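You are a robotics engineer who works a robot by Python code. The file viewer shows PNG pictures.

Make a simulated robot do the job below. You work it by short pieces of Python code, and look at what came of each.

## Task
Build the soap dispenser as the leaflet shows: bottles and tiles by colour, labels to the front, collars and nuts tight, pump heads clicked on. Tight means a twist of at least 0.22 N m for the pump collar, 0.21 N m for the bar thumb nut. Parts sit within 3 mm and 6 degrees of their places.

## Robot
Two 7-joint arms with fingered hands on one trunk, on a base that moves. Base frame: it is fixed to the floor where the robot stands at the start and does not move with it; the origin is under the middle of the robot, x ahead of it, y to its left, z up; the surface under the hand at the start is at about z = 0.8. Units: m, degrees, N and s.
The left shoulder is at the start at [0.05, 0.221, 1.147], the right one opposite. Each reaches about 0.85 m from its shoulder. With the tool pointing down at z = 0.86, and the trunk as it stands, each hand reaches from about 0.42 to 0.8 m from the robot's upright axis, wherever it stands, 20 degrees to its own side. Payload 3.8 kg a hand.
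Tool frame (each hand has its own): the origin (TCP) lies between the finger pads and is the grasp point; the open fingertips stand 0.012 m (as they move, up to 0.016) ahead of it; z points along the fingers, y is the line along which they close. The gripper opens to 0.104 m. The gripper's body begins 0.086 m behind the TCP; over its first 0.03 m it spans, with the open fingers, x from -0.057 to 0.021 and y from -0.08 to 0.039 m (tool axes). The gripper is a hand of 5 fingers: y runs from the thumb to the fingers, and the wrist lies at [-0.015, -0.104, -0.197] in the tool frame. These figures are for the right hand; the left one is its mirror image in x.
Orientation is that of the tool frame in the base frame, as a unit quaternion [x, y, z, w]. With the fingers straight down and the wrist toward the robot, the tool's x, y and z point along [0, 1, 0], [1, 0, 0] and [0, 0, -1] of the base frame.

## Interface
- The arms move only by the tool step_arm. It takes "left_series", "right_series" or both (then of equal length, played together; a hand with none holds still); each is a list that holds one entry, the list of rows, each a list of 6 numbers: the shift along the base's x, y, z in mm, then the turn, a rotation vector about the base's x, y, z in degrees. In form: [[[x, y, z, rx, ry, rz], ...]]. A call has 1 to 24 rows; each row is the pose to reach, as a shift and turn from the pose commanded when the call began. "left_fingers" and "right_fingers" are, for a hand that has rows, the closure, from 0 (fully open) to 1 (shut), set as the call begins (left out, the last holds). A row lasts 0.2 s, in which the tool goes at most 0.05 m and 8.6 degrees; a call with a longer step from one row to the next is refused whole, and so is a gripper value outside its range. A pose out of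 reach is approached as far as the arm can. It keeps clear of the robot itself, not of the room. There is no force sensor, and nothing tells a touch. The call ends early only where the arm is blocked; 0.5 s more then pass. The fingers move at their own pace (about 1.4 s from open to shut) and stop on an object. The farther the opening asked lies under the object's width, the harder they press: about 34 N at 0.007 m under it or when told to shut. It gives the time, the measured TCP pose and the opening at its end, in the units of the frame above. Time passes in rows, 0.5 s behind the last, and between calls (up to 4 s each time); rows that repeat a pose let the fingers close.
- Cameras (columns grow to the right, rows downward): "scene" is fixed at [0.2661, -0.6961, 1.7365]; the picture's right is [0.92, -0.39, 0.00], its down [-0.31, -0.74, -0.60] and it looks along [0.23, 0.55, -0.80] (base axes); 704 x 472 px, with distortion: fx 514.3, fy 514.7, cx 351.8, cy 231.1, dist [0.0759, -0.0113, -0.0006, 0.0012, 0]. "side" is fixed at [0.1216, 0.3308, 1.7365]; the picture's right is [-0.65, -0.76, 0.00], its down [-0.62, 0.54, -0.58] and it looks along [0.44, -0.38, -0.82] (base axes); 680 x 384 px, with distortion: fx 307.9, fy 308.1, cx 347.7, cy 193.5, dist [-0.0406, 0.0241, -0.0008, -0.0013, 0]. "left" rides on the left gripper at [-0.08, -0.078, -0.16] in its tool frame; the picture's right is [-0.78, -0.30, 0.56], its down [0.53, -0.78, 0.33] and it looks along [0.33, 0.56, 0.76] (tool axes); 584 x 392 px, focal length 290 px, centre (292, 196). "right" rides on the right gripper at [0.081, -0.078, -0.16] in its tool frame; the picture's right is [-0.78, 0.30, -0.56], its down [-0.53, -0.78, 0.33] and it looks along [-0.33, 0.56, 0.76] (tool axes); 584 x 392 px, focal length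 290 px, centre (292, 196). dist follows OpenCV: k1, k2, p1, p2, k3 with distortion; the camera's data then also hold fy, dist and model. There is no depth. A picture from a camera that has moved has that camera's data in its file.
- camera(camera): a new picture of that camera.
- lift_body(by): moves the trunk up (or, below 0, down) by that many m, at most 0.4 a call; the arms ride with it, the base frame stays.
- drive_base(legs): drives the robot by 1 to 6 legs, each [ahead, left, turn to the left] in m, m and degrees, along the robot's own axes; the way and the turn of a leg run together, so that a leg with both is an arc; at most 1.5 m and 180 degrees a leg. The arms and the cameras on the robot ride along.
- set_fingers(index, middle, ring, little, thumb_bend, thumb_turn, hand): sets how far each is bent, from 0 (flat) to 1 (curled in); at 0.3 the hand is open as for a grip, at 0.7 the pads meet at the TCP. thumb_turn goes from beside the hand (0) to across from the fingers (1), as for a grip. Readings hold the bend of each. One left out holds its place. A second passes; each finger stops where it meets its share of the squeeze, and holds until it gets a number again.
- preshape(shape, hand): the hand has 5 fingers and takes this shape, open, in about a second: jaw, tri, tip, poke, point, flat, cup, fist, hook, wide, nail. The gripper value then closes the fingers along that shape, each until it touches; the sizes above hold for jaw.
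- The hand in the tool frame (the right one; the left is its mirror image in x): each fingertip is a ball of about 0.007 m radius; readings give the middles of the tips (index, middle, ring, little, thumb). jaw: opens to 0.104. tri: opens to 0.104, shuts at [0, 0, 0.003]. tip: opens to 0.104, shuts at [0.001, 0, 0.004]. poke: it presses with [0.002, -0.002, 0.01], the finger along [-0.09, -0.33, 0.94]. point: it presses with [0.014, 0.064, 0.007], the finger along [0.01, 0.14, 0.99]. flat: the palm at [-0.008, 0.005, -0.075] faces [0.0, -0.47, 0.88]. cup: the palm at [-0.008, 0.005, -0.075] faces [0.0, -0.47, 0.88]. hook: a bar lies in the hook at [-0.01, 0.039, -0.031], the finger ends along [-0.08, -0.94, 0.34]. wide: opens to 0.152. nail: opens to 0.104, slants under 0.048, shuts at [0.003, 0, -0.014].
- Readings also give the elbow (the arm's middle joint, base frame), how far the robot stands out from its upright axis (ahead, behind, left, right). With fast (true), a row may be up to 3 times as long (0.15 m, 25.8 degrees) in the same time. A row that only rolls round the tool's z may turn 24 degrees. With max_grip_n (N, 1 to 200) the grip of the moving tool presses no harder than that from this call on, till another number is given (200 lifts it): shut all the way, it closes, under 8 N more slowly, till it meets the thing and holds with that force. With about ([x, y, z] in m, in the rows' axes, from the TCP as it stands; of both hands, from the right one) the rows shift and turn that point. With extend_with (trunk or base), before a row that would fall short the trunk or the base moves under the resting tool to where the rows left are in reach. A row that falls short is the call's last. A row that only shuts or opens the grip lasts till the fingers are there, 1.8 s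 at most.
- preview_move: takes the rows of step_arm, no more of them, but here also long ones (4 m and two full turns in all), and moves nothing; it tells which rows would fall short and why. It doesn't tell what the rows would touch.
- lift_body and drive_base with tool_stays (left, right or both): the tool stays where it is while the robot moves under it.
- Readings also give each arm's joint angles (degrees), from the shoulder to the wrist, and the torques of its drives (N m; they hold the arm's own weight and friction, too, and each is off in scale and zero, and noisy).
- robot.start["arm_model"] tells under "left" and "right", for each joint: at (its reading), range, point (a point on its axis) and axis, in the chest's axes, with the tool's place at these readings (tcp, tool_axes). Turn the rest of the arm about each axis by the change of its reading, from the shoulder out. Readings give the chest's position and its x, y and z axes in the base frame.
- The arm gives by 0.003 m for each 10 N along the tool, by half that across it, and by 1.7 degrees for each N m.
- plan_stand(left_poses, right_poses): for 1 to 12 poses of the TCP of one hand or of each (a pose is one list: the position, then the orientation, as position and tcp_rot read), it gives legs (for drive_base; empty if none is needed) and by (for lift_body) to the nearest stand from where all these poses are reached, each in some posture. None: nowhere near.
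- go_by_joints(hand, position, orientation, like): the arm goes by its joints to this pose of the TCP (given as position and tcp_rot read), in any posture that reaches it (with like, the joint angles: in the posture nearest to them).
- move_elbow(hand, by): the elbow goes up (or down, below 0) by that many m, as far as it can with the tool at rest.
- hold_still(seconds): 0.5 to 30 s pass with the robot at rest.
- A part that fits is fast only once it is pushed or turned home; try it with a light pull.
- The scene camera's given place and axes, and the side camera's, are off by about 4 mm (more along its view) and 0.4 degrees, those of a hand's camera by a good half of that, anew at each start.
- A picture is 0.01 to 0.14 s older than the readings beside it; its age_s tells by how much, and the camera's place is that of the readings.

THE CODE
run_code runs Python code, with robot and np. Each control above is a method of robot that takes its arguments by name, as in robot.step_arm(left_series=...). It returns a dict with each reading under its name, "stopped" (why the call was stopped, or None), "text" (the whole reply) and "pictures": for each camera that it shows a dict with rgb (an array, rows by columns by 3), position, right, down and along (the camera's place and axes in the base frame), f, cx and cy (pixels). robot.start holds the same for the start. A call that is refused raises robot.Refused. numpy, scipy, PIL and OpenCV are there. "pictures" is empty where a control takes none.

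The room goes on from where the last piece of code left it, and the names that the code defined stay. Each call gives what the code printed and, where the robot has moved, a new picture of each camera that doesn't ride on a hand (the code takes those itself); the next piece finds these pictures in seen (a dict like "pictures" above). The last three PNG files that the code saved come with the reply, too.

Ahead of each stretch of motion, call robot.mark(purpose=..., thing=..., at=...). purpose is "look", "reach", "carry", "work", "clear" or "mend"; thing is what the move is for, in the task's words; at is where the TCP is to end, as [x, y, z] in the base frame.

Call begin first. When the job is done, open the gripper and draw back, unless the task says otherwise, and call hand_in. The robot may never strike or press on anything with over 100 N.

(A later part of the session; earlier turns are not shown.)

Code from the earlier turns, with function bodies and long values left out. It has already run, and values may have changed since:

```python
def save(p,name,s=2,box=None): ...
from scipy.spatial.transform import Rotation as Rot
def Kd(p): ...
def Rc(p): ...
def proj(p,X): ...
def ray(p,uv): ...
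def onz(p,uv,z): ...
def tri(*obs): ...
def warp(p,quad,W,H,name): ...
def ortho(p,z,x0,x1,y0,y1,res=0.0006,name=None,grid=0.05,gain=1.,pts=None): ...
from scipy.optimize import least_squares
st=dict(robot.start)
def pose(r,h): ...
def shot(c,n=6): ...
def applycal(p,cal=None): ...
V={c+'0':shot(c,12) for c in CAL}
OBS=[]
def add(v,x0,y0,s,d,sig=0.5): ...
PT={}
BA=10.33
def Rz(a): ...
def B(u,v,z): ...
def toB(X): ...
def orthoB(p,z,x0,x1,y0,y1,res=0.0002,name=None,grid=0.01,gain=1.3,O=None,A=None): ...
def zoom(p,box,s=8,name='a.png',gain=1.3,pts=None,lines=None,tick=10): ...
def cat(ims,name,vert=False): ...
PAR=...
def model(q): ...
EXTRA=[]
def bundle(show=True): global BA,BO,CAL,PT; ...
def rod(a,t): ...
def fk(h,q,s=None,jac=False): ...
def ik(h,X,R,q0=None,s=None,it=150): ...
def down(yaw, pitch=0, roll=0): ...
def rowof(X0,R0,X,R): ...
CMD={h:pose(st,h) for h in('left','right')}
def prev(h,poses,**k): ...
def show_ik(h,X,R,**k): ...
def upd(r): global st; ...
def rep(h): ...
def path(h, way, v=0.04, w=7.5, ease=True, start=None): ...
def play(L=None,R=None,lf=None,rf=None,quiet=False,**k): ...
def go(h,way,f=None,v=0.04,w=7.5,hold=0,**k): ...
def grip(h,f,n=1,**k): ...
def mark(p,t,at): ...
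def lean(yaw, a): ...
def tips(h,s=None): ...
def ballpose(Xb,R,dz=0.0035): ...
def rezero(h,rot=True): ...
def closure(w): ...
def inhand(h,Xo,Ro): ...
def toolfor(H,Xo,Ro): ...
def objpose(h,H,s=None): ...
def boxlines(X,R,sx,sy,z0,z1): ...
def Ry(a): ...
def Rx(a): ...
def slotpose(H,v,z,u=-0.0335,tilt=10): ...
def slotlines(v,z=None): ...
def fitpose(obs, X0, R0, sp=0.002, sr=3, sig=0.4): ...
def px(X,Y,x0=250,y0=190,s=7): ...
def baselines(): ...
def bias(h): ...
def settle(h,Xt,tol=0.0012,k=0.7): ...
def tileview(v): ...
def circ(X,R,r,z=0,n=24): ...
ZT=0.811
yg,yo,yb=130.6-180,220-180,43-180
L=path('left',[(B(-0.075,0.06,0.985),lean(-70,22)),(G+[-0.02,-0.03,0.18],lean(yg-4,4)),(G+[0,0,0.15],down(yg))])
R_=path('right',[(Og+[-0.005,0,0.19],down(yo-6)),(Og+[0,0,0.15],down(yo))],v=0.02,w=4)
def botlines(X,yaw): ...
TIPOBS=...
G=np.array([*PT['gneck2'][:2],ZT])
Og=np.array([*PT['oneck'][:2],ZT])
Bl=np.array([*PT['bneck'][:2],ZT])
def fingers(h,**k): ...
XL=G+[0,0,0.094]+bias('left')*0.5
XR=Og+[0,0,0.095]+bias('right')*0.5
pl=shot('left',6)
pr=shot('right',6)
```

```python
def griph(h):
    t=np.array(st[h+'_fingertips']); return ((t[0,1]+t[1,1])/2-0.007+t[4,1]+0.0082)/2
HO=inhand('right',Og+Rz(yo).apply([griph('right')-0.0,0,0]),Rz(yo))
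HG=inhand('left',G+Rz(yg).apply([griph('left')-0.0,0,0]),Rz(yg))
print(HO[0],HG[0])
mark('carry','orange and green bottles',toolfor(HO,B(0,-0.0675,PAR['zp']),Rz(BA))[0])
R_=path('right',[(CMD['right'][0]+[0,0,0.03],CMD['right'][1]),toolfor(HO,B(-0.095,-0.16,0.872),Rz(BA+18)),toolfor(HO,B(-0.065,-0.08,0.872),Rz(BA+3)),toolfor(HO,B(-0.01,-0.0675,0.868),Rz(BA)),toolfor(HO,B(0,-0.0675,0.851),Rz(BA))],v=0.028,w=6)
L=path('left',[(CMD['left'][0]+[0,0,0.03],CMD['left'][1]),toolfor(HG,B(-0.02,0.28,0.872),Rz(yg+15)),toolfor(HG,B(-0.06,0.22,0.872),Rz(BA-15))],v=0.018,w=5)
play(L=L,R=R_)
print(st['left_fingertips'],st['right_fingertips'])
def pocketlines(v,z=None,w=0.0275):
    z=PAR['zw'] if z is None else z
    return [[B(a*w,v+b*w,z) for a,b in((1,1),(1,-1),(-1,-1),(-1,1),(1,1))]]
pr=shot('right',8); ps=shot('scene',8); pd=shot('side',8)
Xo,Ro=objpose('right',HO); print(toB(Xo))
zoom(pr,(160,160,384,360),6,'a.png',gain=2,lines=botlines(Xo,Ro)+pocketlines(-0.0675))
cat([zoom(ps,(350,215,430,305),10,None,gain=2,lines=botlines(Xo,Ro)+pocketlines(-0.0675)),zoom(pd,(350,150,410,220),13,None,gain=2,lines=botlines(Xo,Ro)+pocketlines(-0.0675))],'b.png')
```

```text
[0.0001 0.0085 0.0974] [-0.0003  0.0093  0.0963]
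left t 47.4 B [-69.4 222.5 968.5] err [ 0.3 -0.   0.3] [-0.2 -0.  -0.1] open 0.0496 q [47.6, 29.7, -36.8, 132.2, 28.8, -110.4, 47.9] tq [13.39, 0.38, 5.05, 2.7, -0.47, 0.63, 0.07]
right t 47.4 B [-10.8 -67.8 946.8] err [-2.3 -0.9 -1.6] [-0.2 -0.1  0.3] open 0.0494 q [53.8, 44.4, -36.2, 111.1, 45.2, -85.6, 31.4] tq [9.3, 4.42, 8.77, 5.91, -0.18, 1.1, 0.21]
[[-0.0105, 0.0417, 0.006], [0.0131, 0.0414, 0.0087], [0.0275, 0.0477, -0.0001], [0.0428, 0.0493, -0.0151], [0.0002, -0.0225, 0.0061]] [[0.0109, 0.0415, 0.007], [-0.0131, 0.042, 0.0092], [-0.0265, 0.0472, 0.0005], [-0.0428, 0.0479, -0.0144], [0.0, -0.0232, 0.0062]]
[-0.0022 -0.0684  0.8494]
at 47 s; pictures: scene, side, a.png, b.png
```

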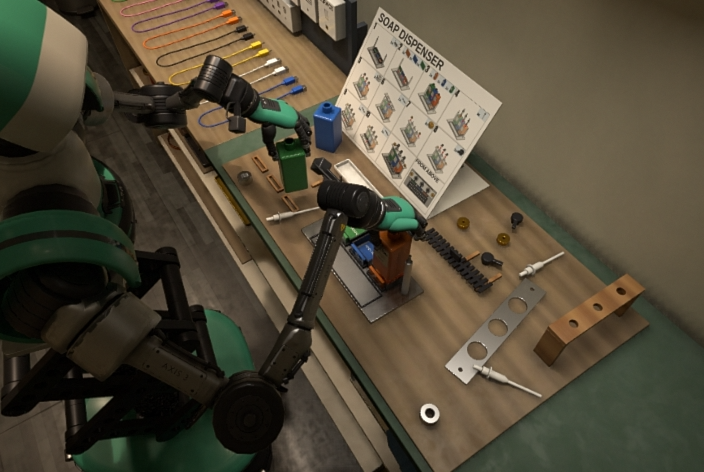

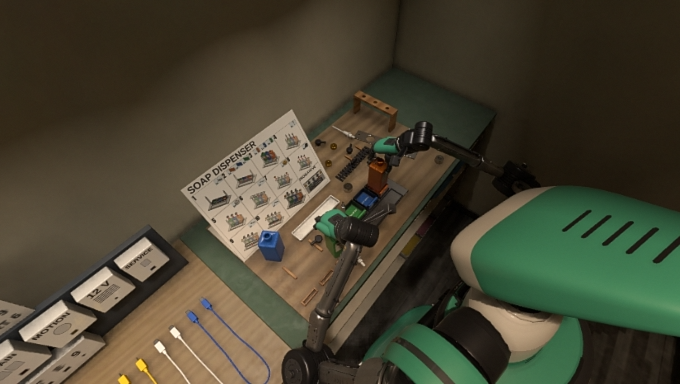

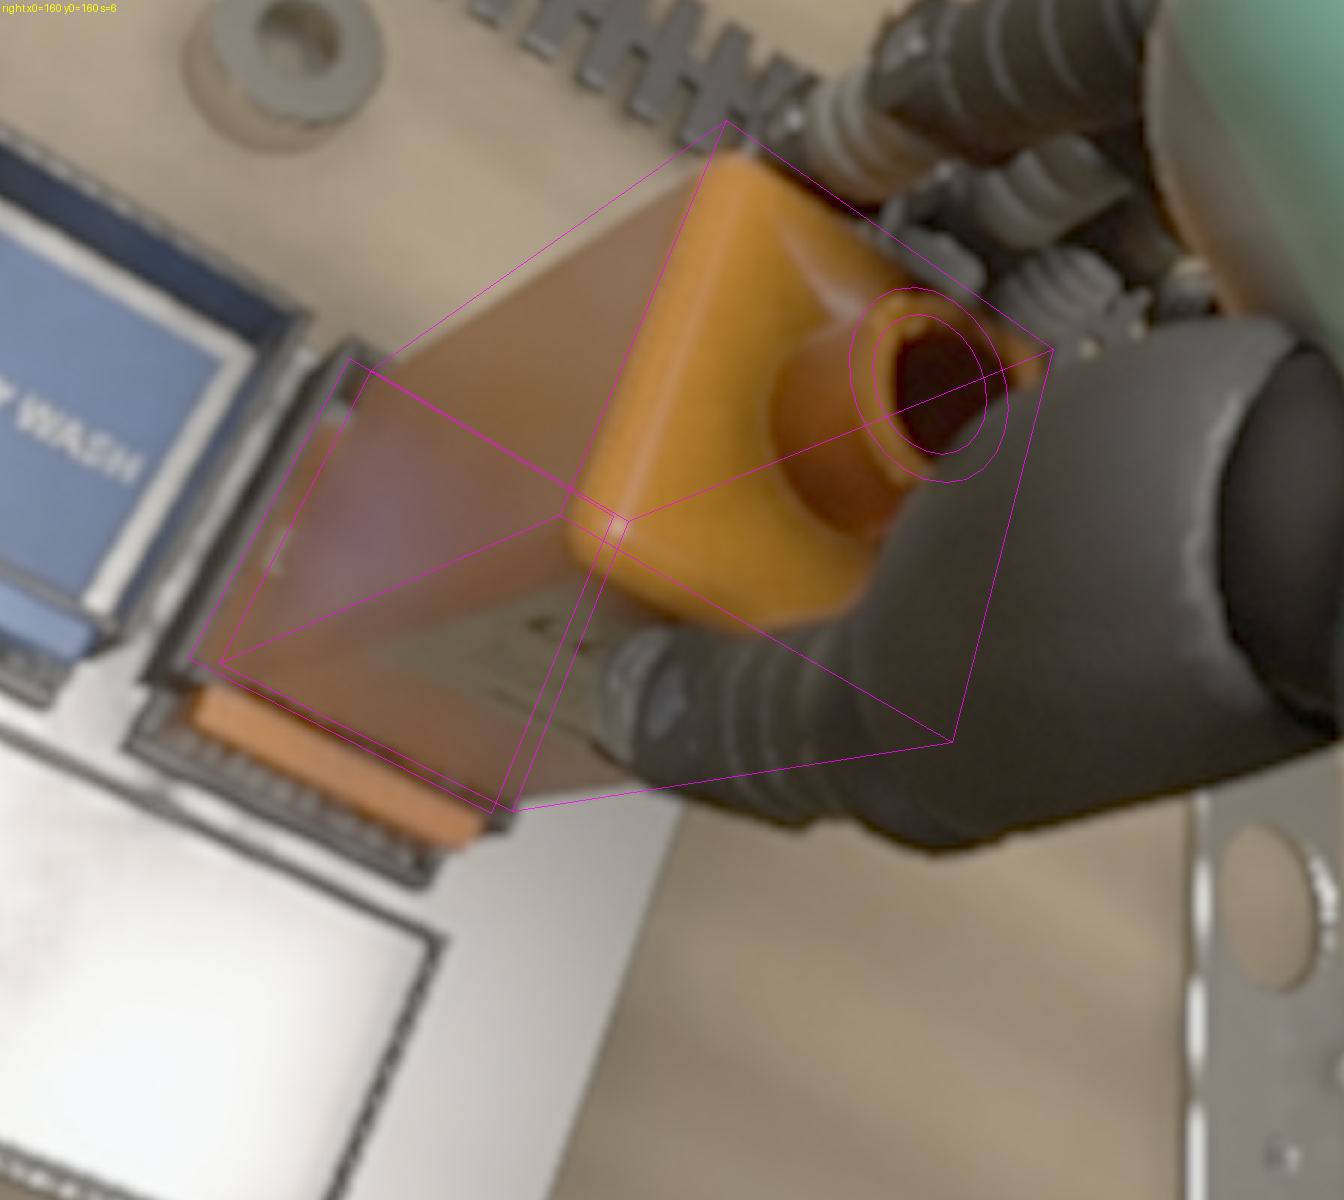

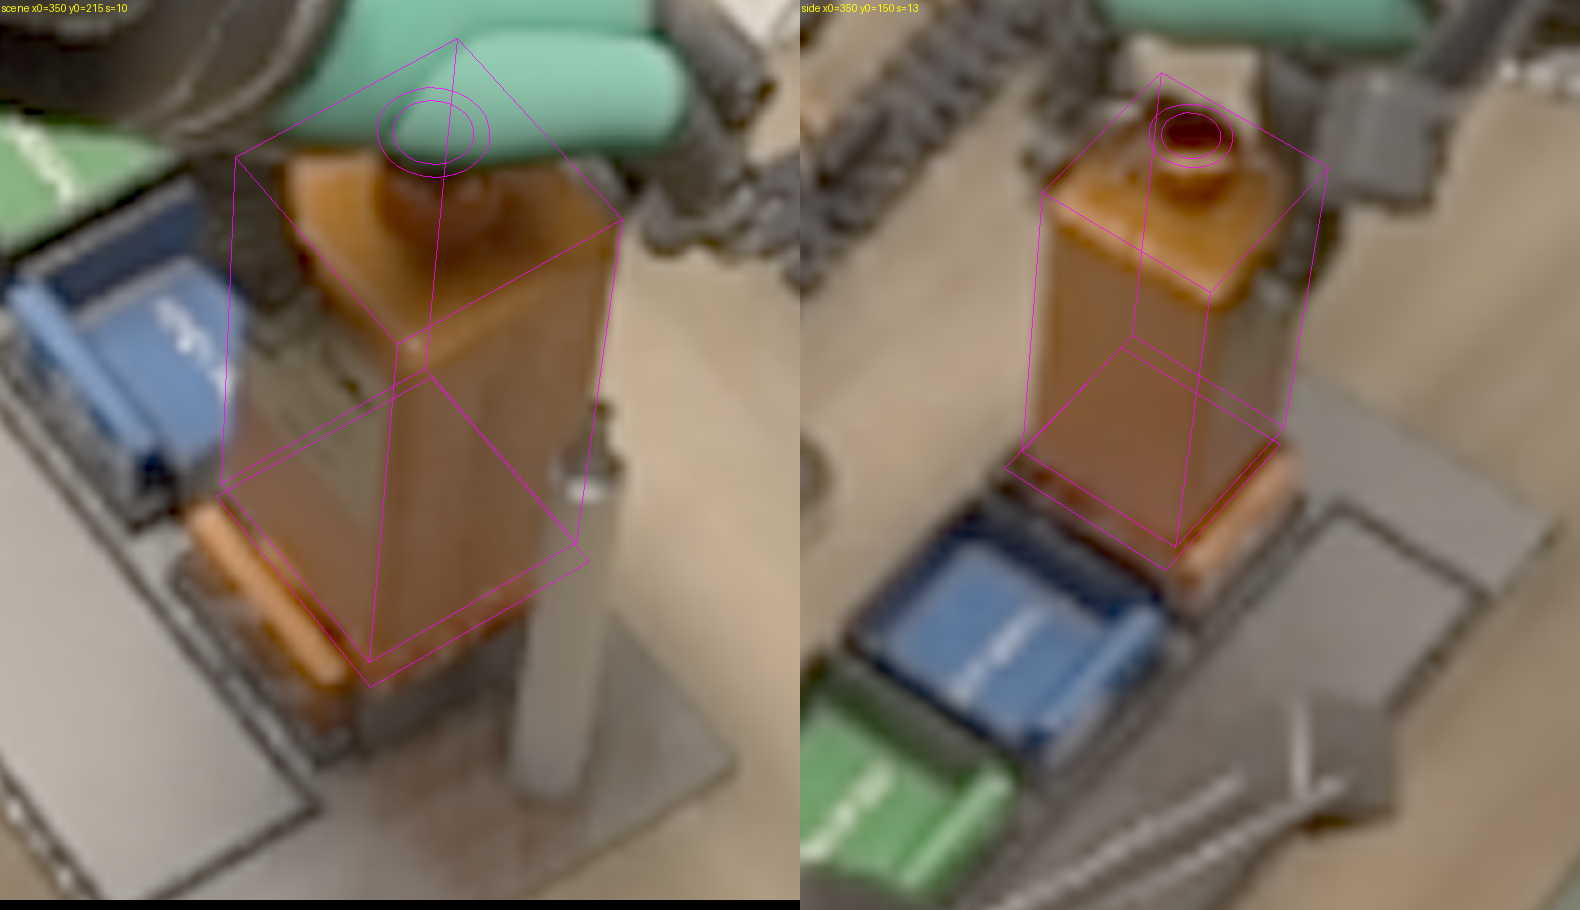

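```python
from scipy.spatial import ConvexHull
_d=np.array([[np.cos(a)*np.cos(b),np.sin(a)*np.cos(b),np.sin(b)] for a in np.linspace(0,2*np.pi,24,endpoint=False) for b in np.linspace(-1.5,1.5,11)])
def rbox(hx,hy,z0,z1,r): return np.vstack([np.array([a*(hx-r),b*(hy-r),z])+r*_d for a in(1,-1) for b in(1,-1) for z in(z0+r,z1-r)])
BOT=rbox(0.026,0.026,0,0.11,0.004)
def hull(p,X,R,S):
    W=X+R.apply(S); h=ConvexHull(proj(p,W)).vertices; return [list(W[h])+[W[h[0]]]]
def silfit(obs,S,X0,R0,pts=[],sp=0.002,sr=2,sig=0.5):
    # obs: (picture, list of pixels on the outline)
    sp=np.broadcast_to(sp,3);sr=np.broadcast_to(sr,3)
    def res(x):
        R=R0*Rot.from_rotvec(x[3:]);X=X0+R0.apply(x[:3]);r=[]
        for p,U in obs:
            e=ConvexHull(proj(p,X+R.apply(S))).equations
            r.append((np.array(U)@e[:,:2].T+e[:,2]).max(1)/sig)
        for p,l,u in pts: r.append((proj(p,X+R.apply(l))-u)/sig)
        return np.concatenate(r+[x[:3]/sp,x[3:]/np.radians(sr)])
    s=least_squares(res,np.zeros(6),x_scale=0.001,diff_step=None)
    print('fit',(s.x[:3]*1000).round(1),np.degrees(s.x[3:]).round(1),'res px',(s.fun[:-6]*sig).round(1))
    return X0+R0.apply(s.x[:3]),R0*Rot.from_rotvec(s.x[3:])
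def pxs(L,x0,y0,s): return [np.array([x0+a/s,y0+b/s]) for a,b in L]
X1,R1=silfit([(pr,pxs([(690,178),(550,265),(400,358),(738,154),(830,203),(630,781),(540,797)],160,160,6)),(ps,pxs([(613,260),(596,400)],350,215,10)),(pd,pxs([(245,215),(238,400),(497,420),(505,330)],350,150,13))],BOT,Xo,Ro,pts=[(pr,[0,0,0.128],px(950,388,160,160,6)),(pd,[0,0,0.128],px(393,132,350,150,13))])
print(toB(X1),(Rz(-BA)*R1).as_rotvec(degrees=True))
def botview(p,X,R,v,box,s,name=None): return zoom(p,box,s,name,gain=2,lines=hull(p,X,R,BOT)+[circ(X,R,0.0075,0.128)]+pocketlines(v))
cat([zoom(pr,(175,175,335,320),5.5,None,gain=2),botview(pr,X1,R1,-0.0675,(175,175,335,320),5.5)],'a.png')
cat([botview(ps,X1,R1,-0.0675,(350,215,430,305),10),zoom(ps,(350,215,430,305),10,None,gain=2)],'b.png')
```

```text
fit [-0.   0.4 -0.6] [ 1.3  0.3 -0.8] res px [-0.3  0.1  0.4 -0.7  0.5 -0.4  0.  -0.4  0.4  0.3 -0.5  1.2  0.6  0.2
  0.2  0.1 -0.3]
[-0.0022 -0.068   0.8488] [ 0.9961  0.2264 -0.515 ]
at 47 s; pictures: a.png, b.png
```

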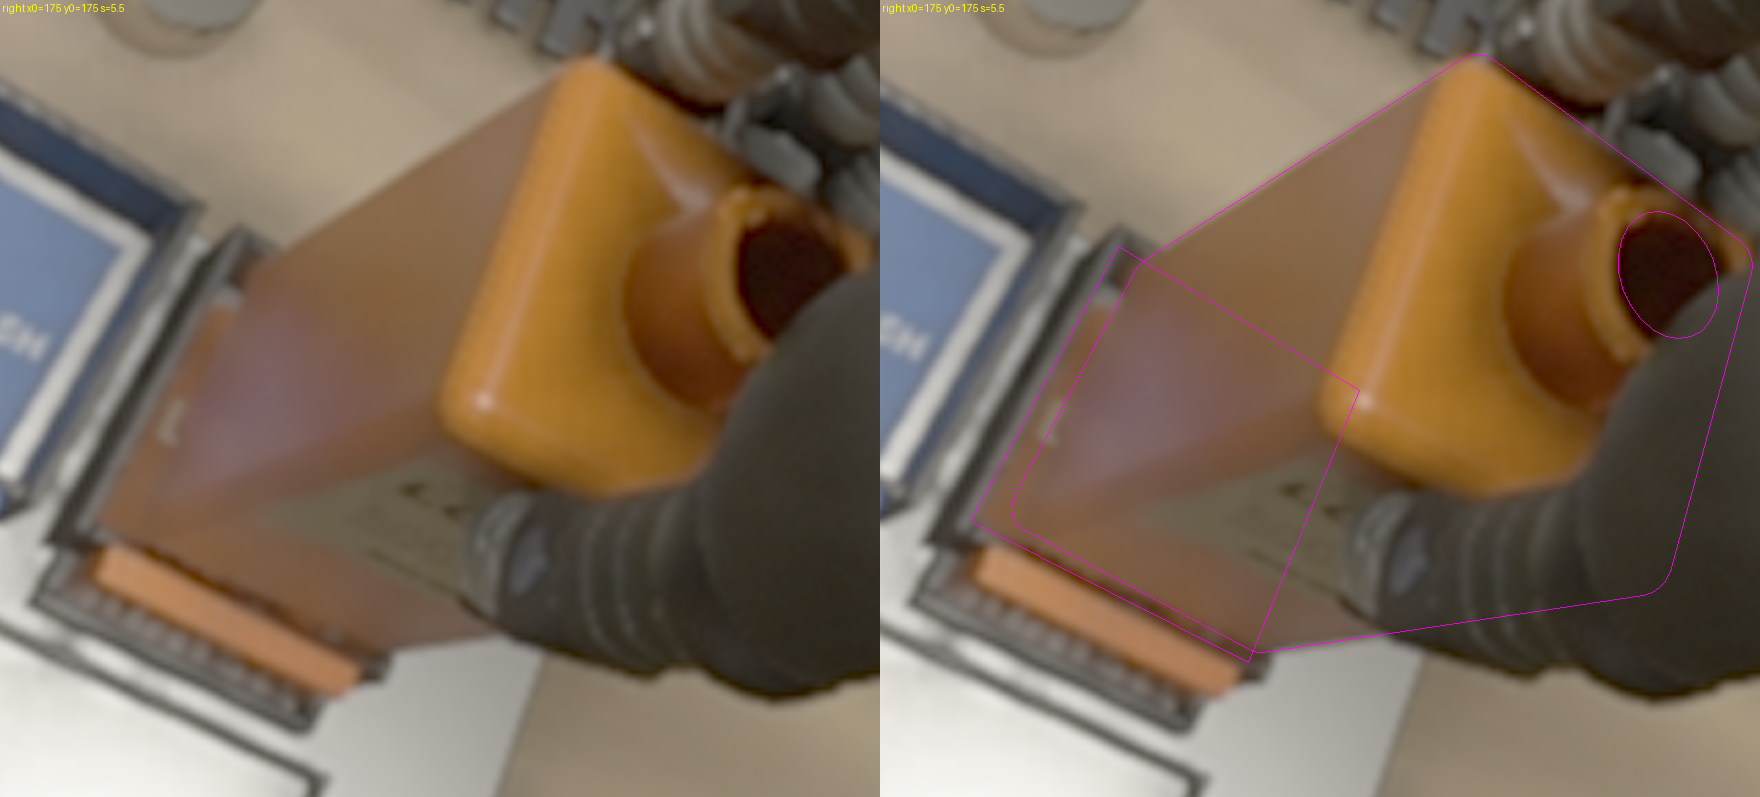

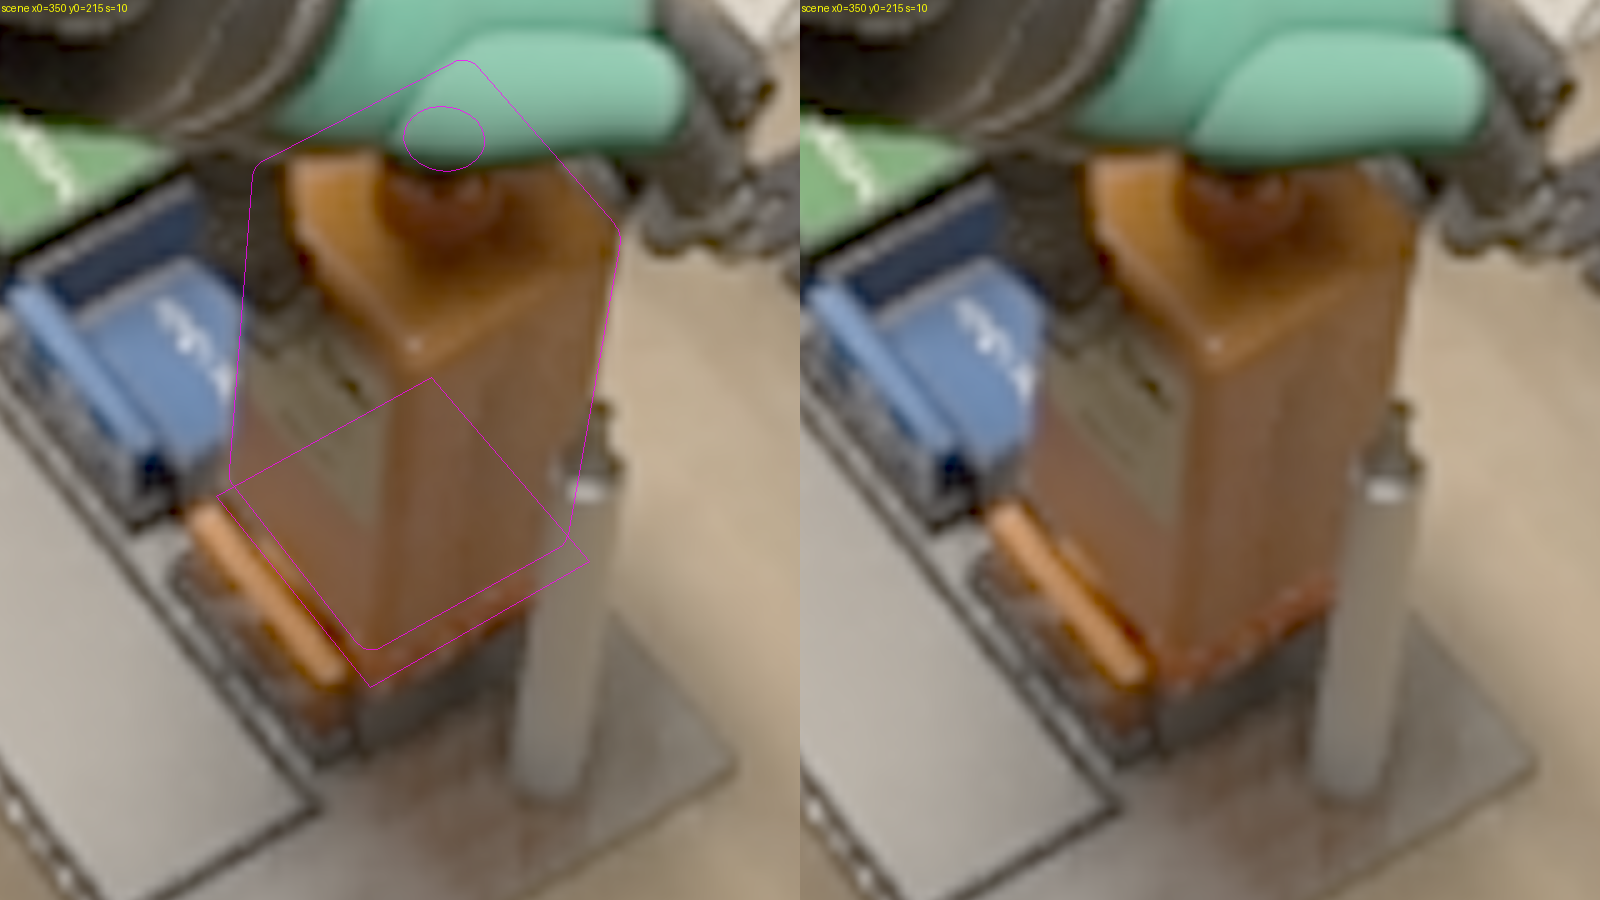

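```python
HO=inhand('right',X1,R1)
b=bias('right')*[0.75,0.5,0.3]
way=[toolfor(HO,B(0,-0.0675,z),Rz(BA)) for z in(0.847,0.843,0.838,0.832)]
play(R=[(X+b,R) for X,R in way])
Xo,Ro=objpose('right',HO); print(toB(Xo),st['right_fingertips'])
pr=shot('right',6);ps=shot('scene',6)
cat([botview(pr,Xo,Ro,-0.0675,(175,175,335,320),5.5),botview(ps,Xo,Ro,-0.0675,(350,215,430,305),9)],'a.png')
```

```text
right t 48.7 B [ -8.7 -66.2 931.5] err [-1.3 -0.9  1.1] [ 0.  -0.  -0.2] open 0.0497 q [52.7, 43.9, -37.6, 110.6, 42.9, -83.9, 31.2] tq [9.28, 4.45, 8.6, 5.65, -0.26, 1.16, 0.18]
[ 0.0003 -0.068   0.8336] [[0.0109, 0.0415, 0.007], [-0.0137, 0.0407, 0.0089], [-0.0265, 0.0472, 0.0005], [-0.0428, 0.0479, -0.0144], [0.0013, -0.0229, 0.0058]]
at 49 s; pictures: scene, side, a.png
```

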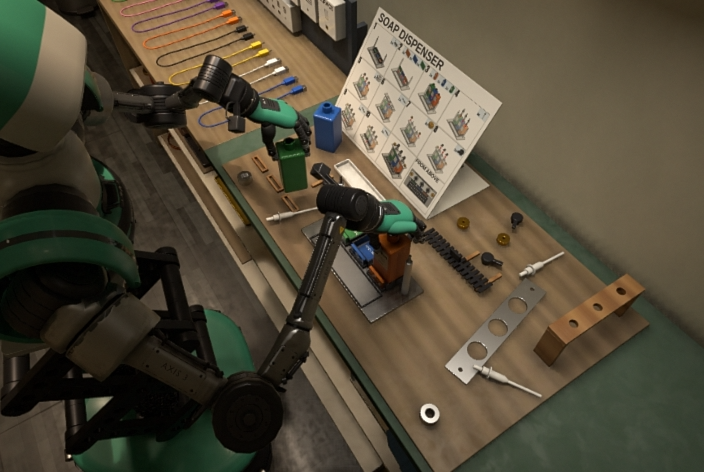

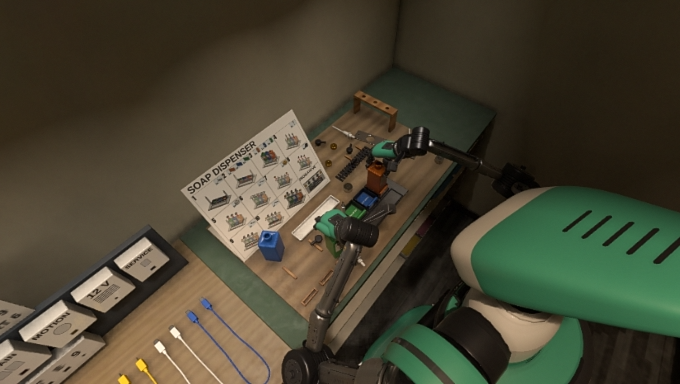

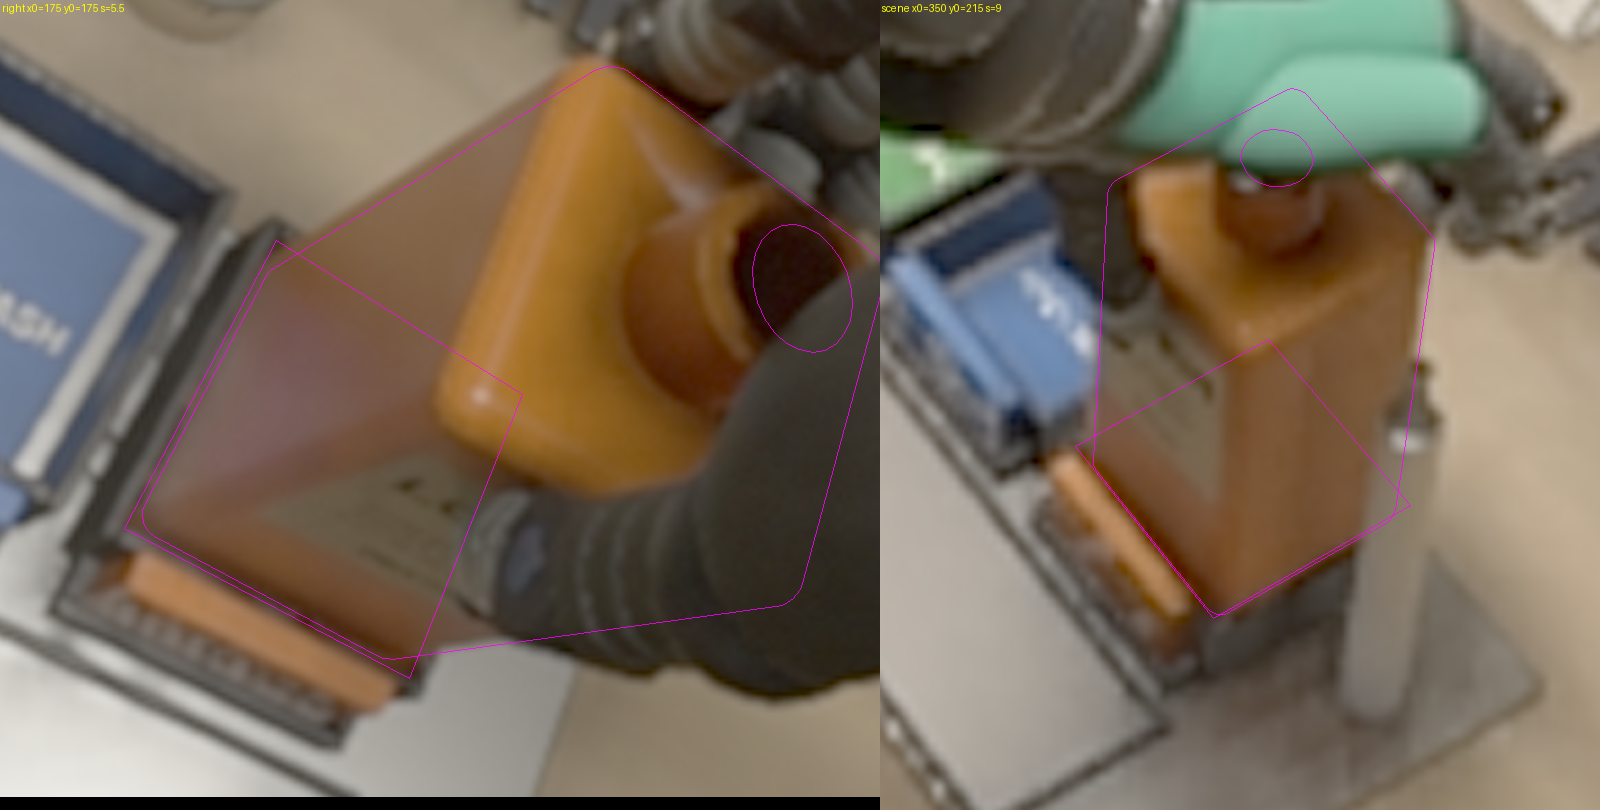

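```python
way=[toolfor(HO,B(0,-0.0675,z),Rz(BA)) for z in(0.826,0.82,0.8165,0.8145)]
play(R=[(X+b*[1,1,0],R) for X,R in way])
Xo,Ro=objpose('right',HO); print(toB(Xo))
mark('clear','orange bottle',CMD['right'][0]+[0,0,0.07])
fingers('right',index=0.33,middle=0.33,thumb_bend=0.45)
pr=shot('right',6);ps=shot('scene',10);pd=shot('side',10)
Xo,Ro=B(0,-0.0675,PAR['zp']),Rz(BA)
cat([botview(pr,Xo,Ro,-0.0675,(175,175,335,320),5.5),botview(ps,Xo,Ro,-0.0675,(350,215,430,305),9)],'a.png')
cat([zoom(ps,(465,355,550,405),10,None),zoom(ps,(510,240,575,285),10,None)],'b.png')
cat([zoom(V['side0'],(395,120,425,155),20,None),zoom(V['side0'],(325,118,365,148),20,None)],'c.png')
```

```text
right t 49.7 B [ -7.3 -64.6 916.8] err [-0.2  0.9  4.4] [ 0.  -0.2 -0.4] open 0.0497 q [51.0, 44.0, -38.2, 110.2, 41.5, -81.9, 31.4] tq [7.43, 3.65, 6.35, 4.33, -0.19, 1.14, 0.12]
[ 0.002  -0.0665  0.8189]
right open 0.0838 [0.36, 0.34, 0.39, 0.39, 0.39, 1.0] [[11.1, 47.4, 6.1], [-12.7, 52.3, 8.6], [-26.5, 47.2, 0.5], [-42.8, 47.9, -14.4], [-4.4, -49.9, 2.3]]
at 51 s; pictures: scene, side, a.png, b.png, c.png
```

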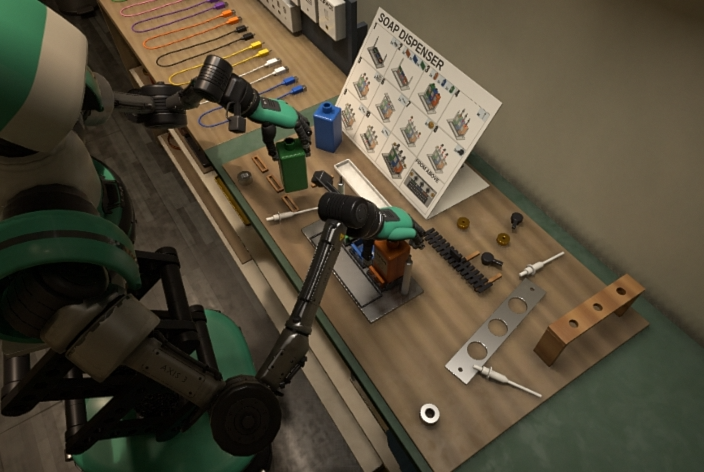

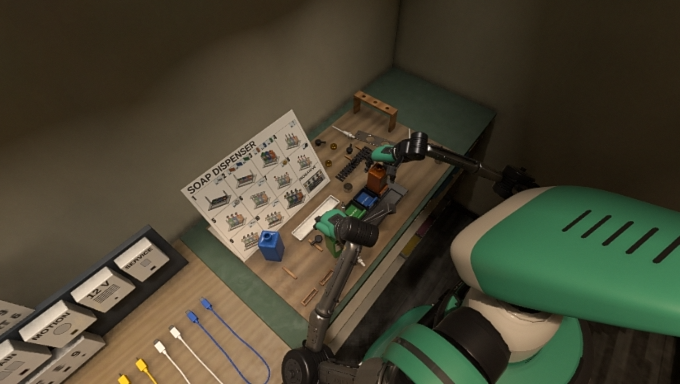

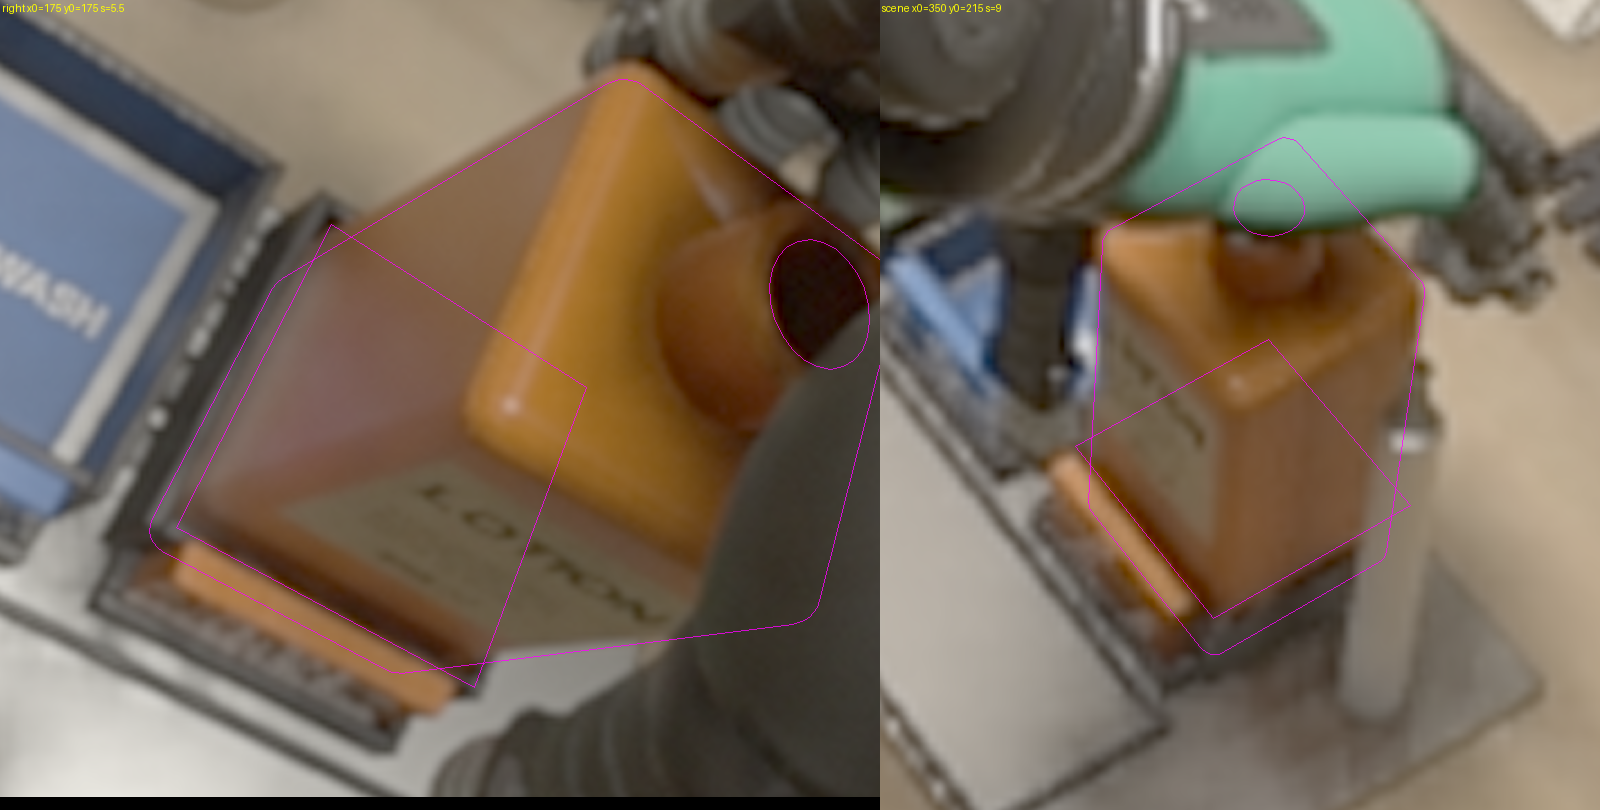

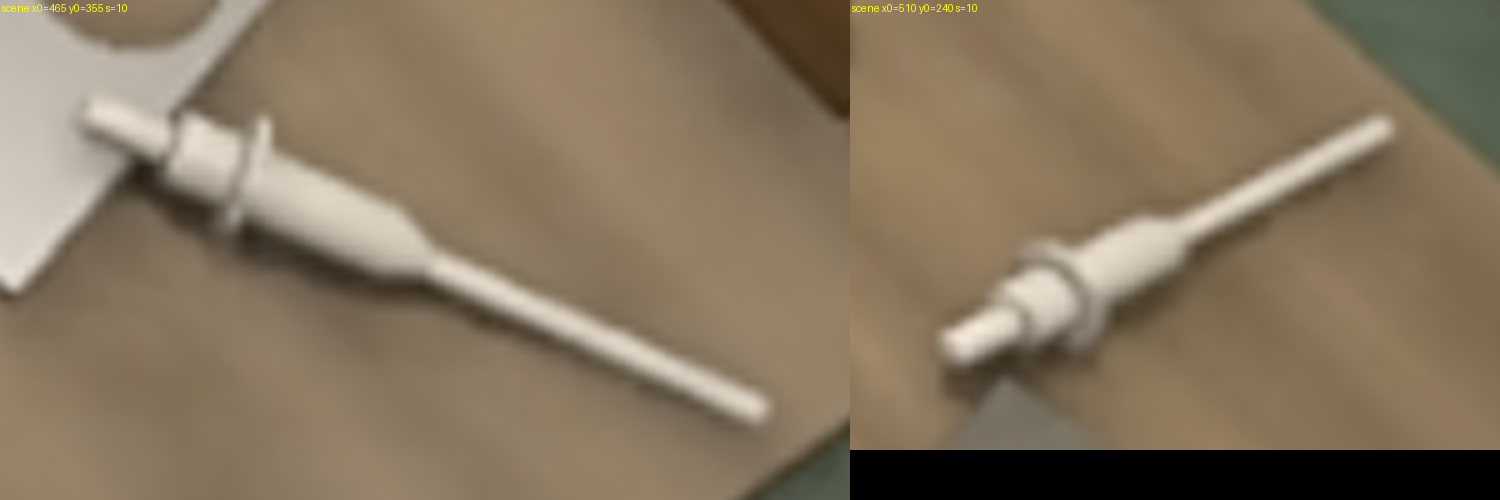

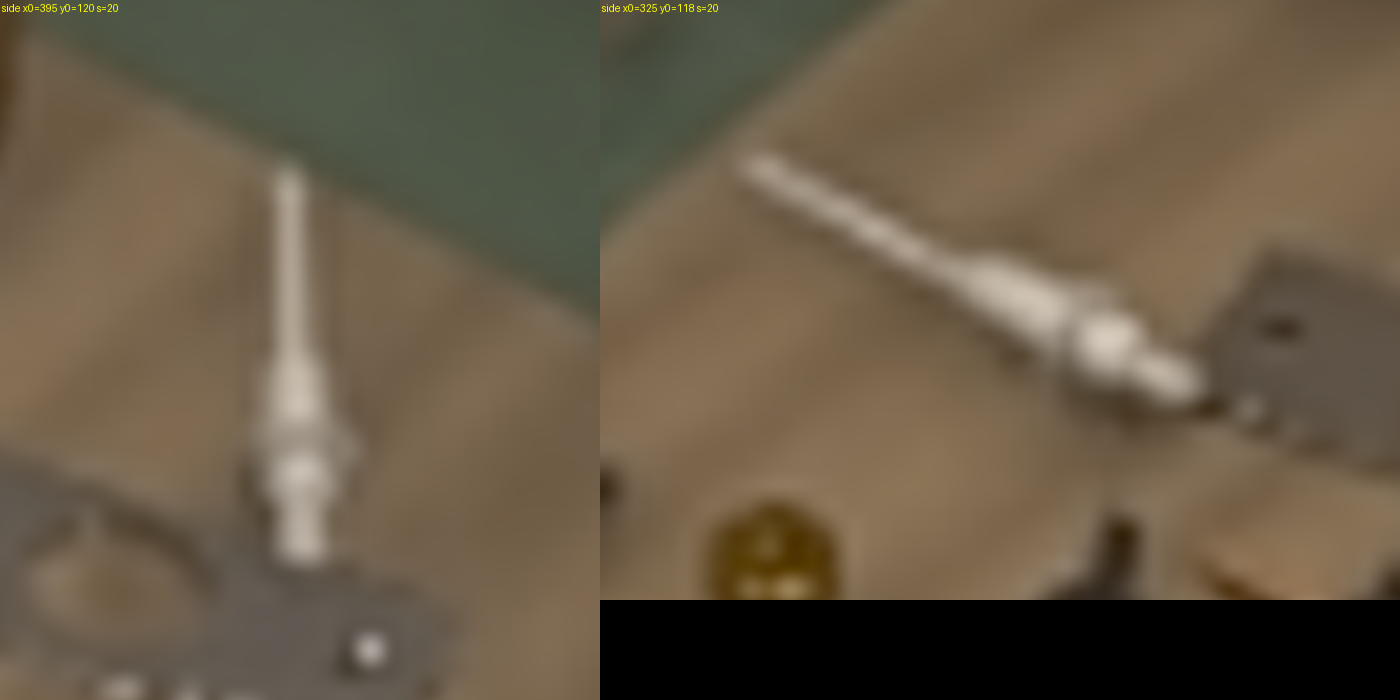

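```python
p3t=tri((ps,px(768,412,465,355,10)),(V['side0'],px(289,168,395,120,20)));p3s=tri((ps,px(85,108,465,355,10)),(V['side0'],px(302,558,395,120,20)))
p2t=tri((ps,px(1391-850,122,510,240,10)),(V['side0'],px(748-600,163,325,118,20)));p2s=tri((ps,px(955-850,350,510,240,10)),(V['side0'],px(1190-600,387,325,118,20)))
for a,b in((p3t,p3s),(p2t,p2s)):
    d=b[0]-a[0];print(a,b,np.linalg.norm(d),np.degrees(np.arctan2(d[1],d[0])))
def pq(X,R): return [float(x) for x in X]+[float(x) for x in R.as_quat()]
g3=p3s[0]+(p3t[0]-p3s[0])*0.17; g2=p2s[0]+(p2t[0]-p2s[0])*0.17
for X,R in((g3,lean(42,-40)),(g2,lean(98,-40)),(B(0,-0.0675,0.955),lean(50,45)),(B(0,-0.0675,1.06),lean(50,45)),(B(0,0,0.955),lean(50,45)),(B(0,0,1.06),lean(50,45))):
    show_ik('right',X,R)
for X,R in((B(-0.128,0.195,0.823),lean(-91,40)),(B(0,0.0675,0.955),lean(-30,-45)),(B(0,0.0675,1.06),lean(-30,-45))): show_ik('left',X,R)
prev('right',[(g3+[0,0,0.15],lean(42,-40)),(g3,lean(42,-40))])
prev('right',[(g2+[0,0,0.15],lean(98,-40)),(g2,lean(98,-40))])
print(robot.plan_stand(right_poses=[pq(g2,lean(98,-40)),pq([0.89,-0.16,0.825],down(30,25)),pq([0.83,-0.197,0.82],down(30))])['text'])
```

```text
(array([ 0.7032, -0.5152,  0.8136]), [array([ 0.1, -0.1]), array([0., 0.])]) (array([ 0.6177, -0.4241,  0.8235]), [array([ 0.1, -0.1]), array([0.1, 0.1])]) 0.12531751070455327 133.18387535699327
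(array([ 0.9325, -0.2733,  0.8126]), [array([-0.3,  0.2]), array([-0.1, -0.1])]) (array([ 0.8082, -0.2919,  0.8251]), [array([ 0.1, -0.1]), array([0., 0.])]) 0.12633768397202183 -171.48412220092337
right [ 0.632 -0.44   0.822] [ 43.  63. -44.  84.  51. -32. -32.] err 0.000 0.0 elbow [ 0.16 -0.47  1.04]
right [ 0.829 -0.289  0.823] [  80.   14.  -37.    7.   93.  -67. -139.] err 0.114 2.7 elbow [ 0.32 -0.29  1.06]
right [ 0.563 -0.181  0.955] [ 68.  32. -34.  54. 102. -96. -21.] err 0.000 0.0 elbow [ 0.28 -0.36  1.04]
right [ 0.563 -0.181  1.06 ] [  78.   33.  -35.   55.  106. -101.  -11.] err 0.000 0.0 elbow [ 0.3  -0.36  1.08]
right [ 0.551 -0.115  0.955] [ 63.  29. -34.  65. 100. -90. -12.] err 0.000 0.0 elbow [ 0.28 -0.35  1.02]
right [ 0.551 -0.115  1.06 ] [ 74.  29. -34.  66. 103. -95.  -3.] err 0.000 0.0 elbow [ 0.3  -0.35  1.06]
left [0.39  0.054 0.823] [ 37.  60. -64. 137.  26. -41. -24.] err 0.000 0.0 elbow [0.14 0.46 1.  ]
left [ 0.539 -0.048  0.955] [ 49.  13. -27.  89.  66. -75.  21.] err 0.000 0.0 elbow [0.26 0.27 0.95]
left [ 0.539 -0.048  1.06 ] [ 60.  11. -25.  90.  68. -84.  30.] err 0.000 0.0 elbow [0.3  0.26 0.99]
every row is in reach
right fingertips at the last pose, as now bent (base frame): [[0.664, -0.403, 0.811], [0.681, -0.416, 0.825], [0.681, -0.422, 0.84], [0.683, -0.424, 0.862], [0.598, -0.476, 0.825]]
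right hand would fall short: row 1, 2 (row 1: the arm is stretched; short by 0.066 m and 20.0 degrees; the last pose is in reach with the trunk moved by -0.2 m; with extend_with the robot looks for a place from which the rows are in reach)
right fingertips at the last pose, as now bent (base frame): [[0.818, -0.241, 0.813], [0.837, -0.234, 0.826], [0.843, -0.238, 0.842], [0.845, -0.237, 0.863], [0.841, -0.337, 0.826]]
legs: [[0.075, -0.075, 0.0], [0.0, 0.0, 15.0]]
by: -0.2
at 51 s; pictures: scene, side
```

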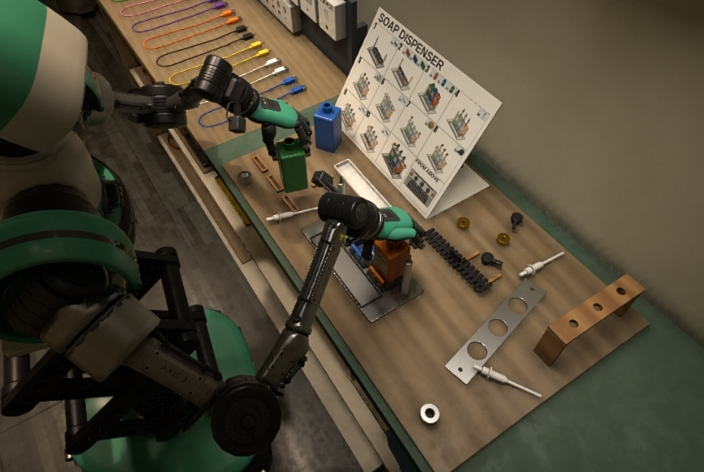

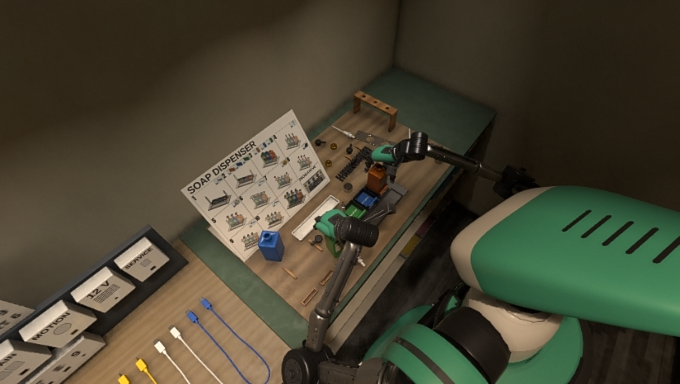

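```python
mark('carry','green bottle',toolfor(HG,B(0,0.0675,PAR['zp']),Rz(BA))[0])
X,R=CMD['right']
R_=path('right',[(X+[0,0,0.045],R),(X+[0.002,-0.02,0.08],R),(g3+[-0.03,0.09,0.15],lean(35,-25)),(g3+[-0.01,0.01,0.085],lean(43,-40))],v=0.04)
L=[CMD['left']]*4+path('left',[toolfor(HG,B(-0.068,0.14,0.872),Rz(BA-6)),toolfor(HG,B(-0.06,0.078,0.872),Rz(BA-1)),toolfor(HG,B(-0.008,0.0675,0.869),Rz(BA)),toolfor(HG,B(0,0.0675,0.852),Rz(BA))],v=0.028,w=6)
play(L=L,R=R_)
pl=shot('left',8); ps=shot('scene',8); pd=shot('side',8)
Xo,Ro=objpose('left',HG); print(toB(Xo))
cat([zoom(pl,(240,175,400,325),5.5,None,gain=2),botview(pl,Xo,Ro,0.0675,(240,175,400,325),5.5)],'a.png')
cat([botview(ps,Xo,Ro,0.0675,(320,170,400,260),10),botview(pd,Xo,Ro,0.0675,(325,170,385,240),13)],'b.png')
```

```text
left t 54.3 B [ -9.3  66.2 948.9] err [ 1.  -1.2  0.7] [ 0.1  0.4 -0.3] open 0.0496 q [82.2, 11.7, -73.7, 94.5, 37.2, -100.4, 80.5] tq [17.37, -1.18, 7.73, 1.83, -0.97, 0.17, 0.15]
right t 54.3 B [  13.  -322.1  907.2] err [-0.9  0.3  0.4] [-0.1  0.1 -0.3] open 0.0809 q [42.0, 66.7, -33.2, 94.5, 54.4, -44.2, -33.3] tq [8.12, 9.18, 10.27, 4.78, -0.03, 1.24, 0.31]
[0.0002 0.0665 0.8526]
at 54 s; pictures: scene, side, a.png, b.png
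```

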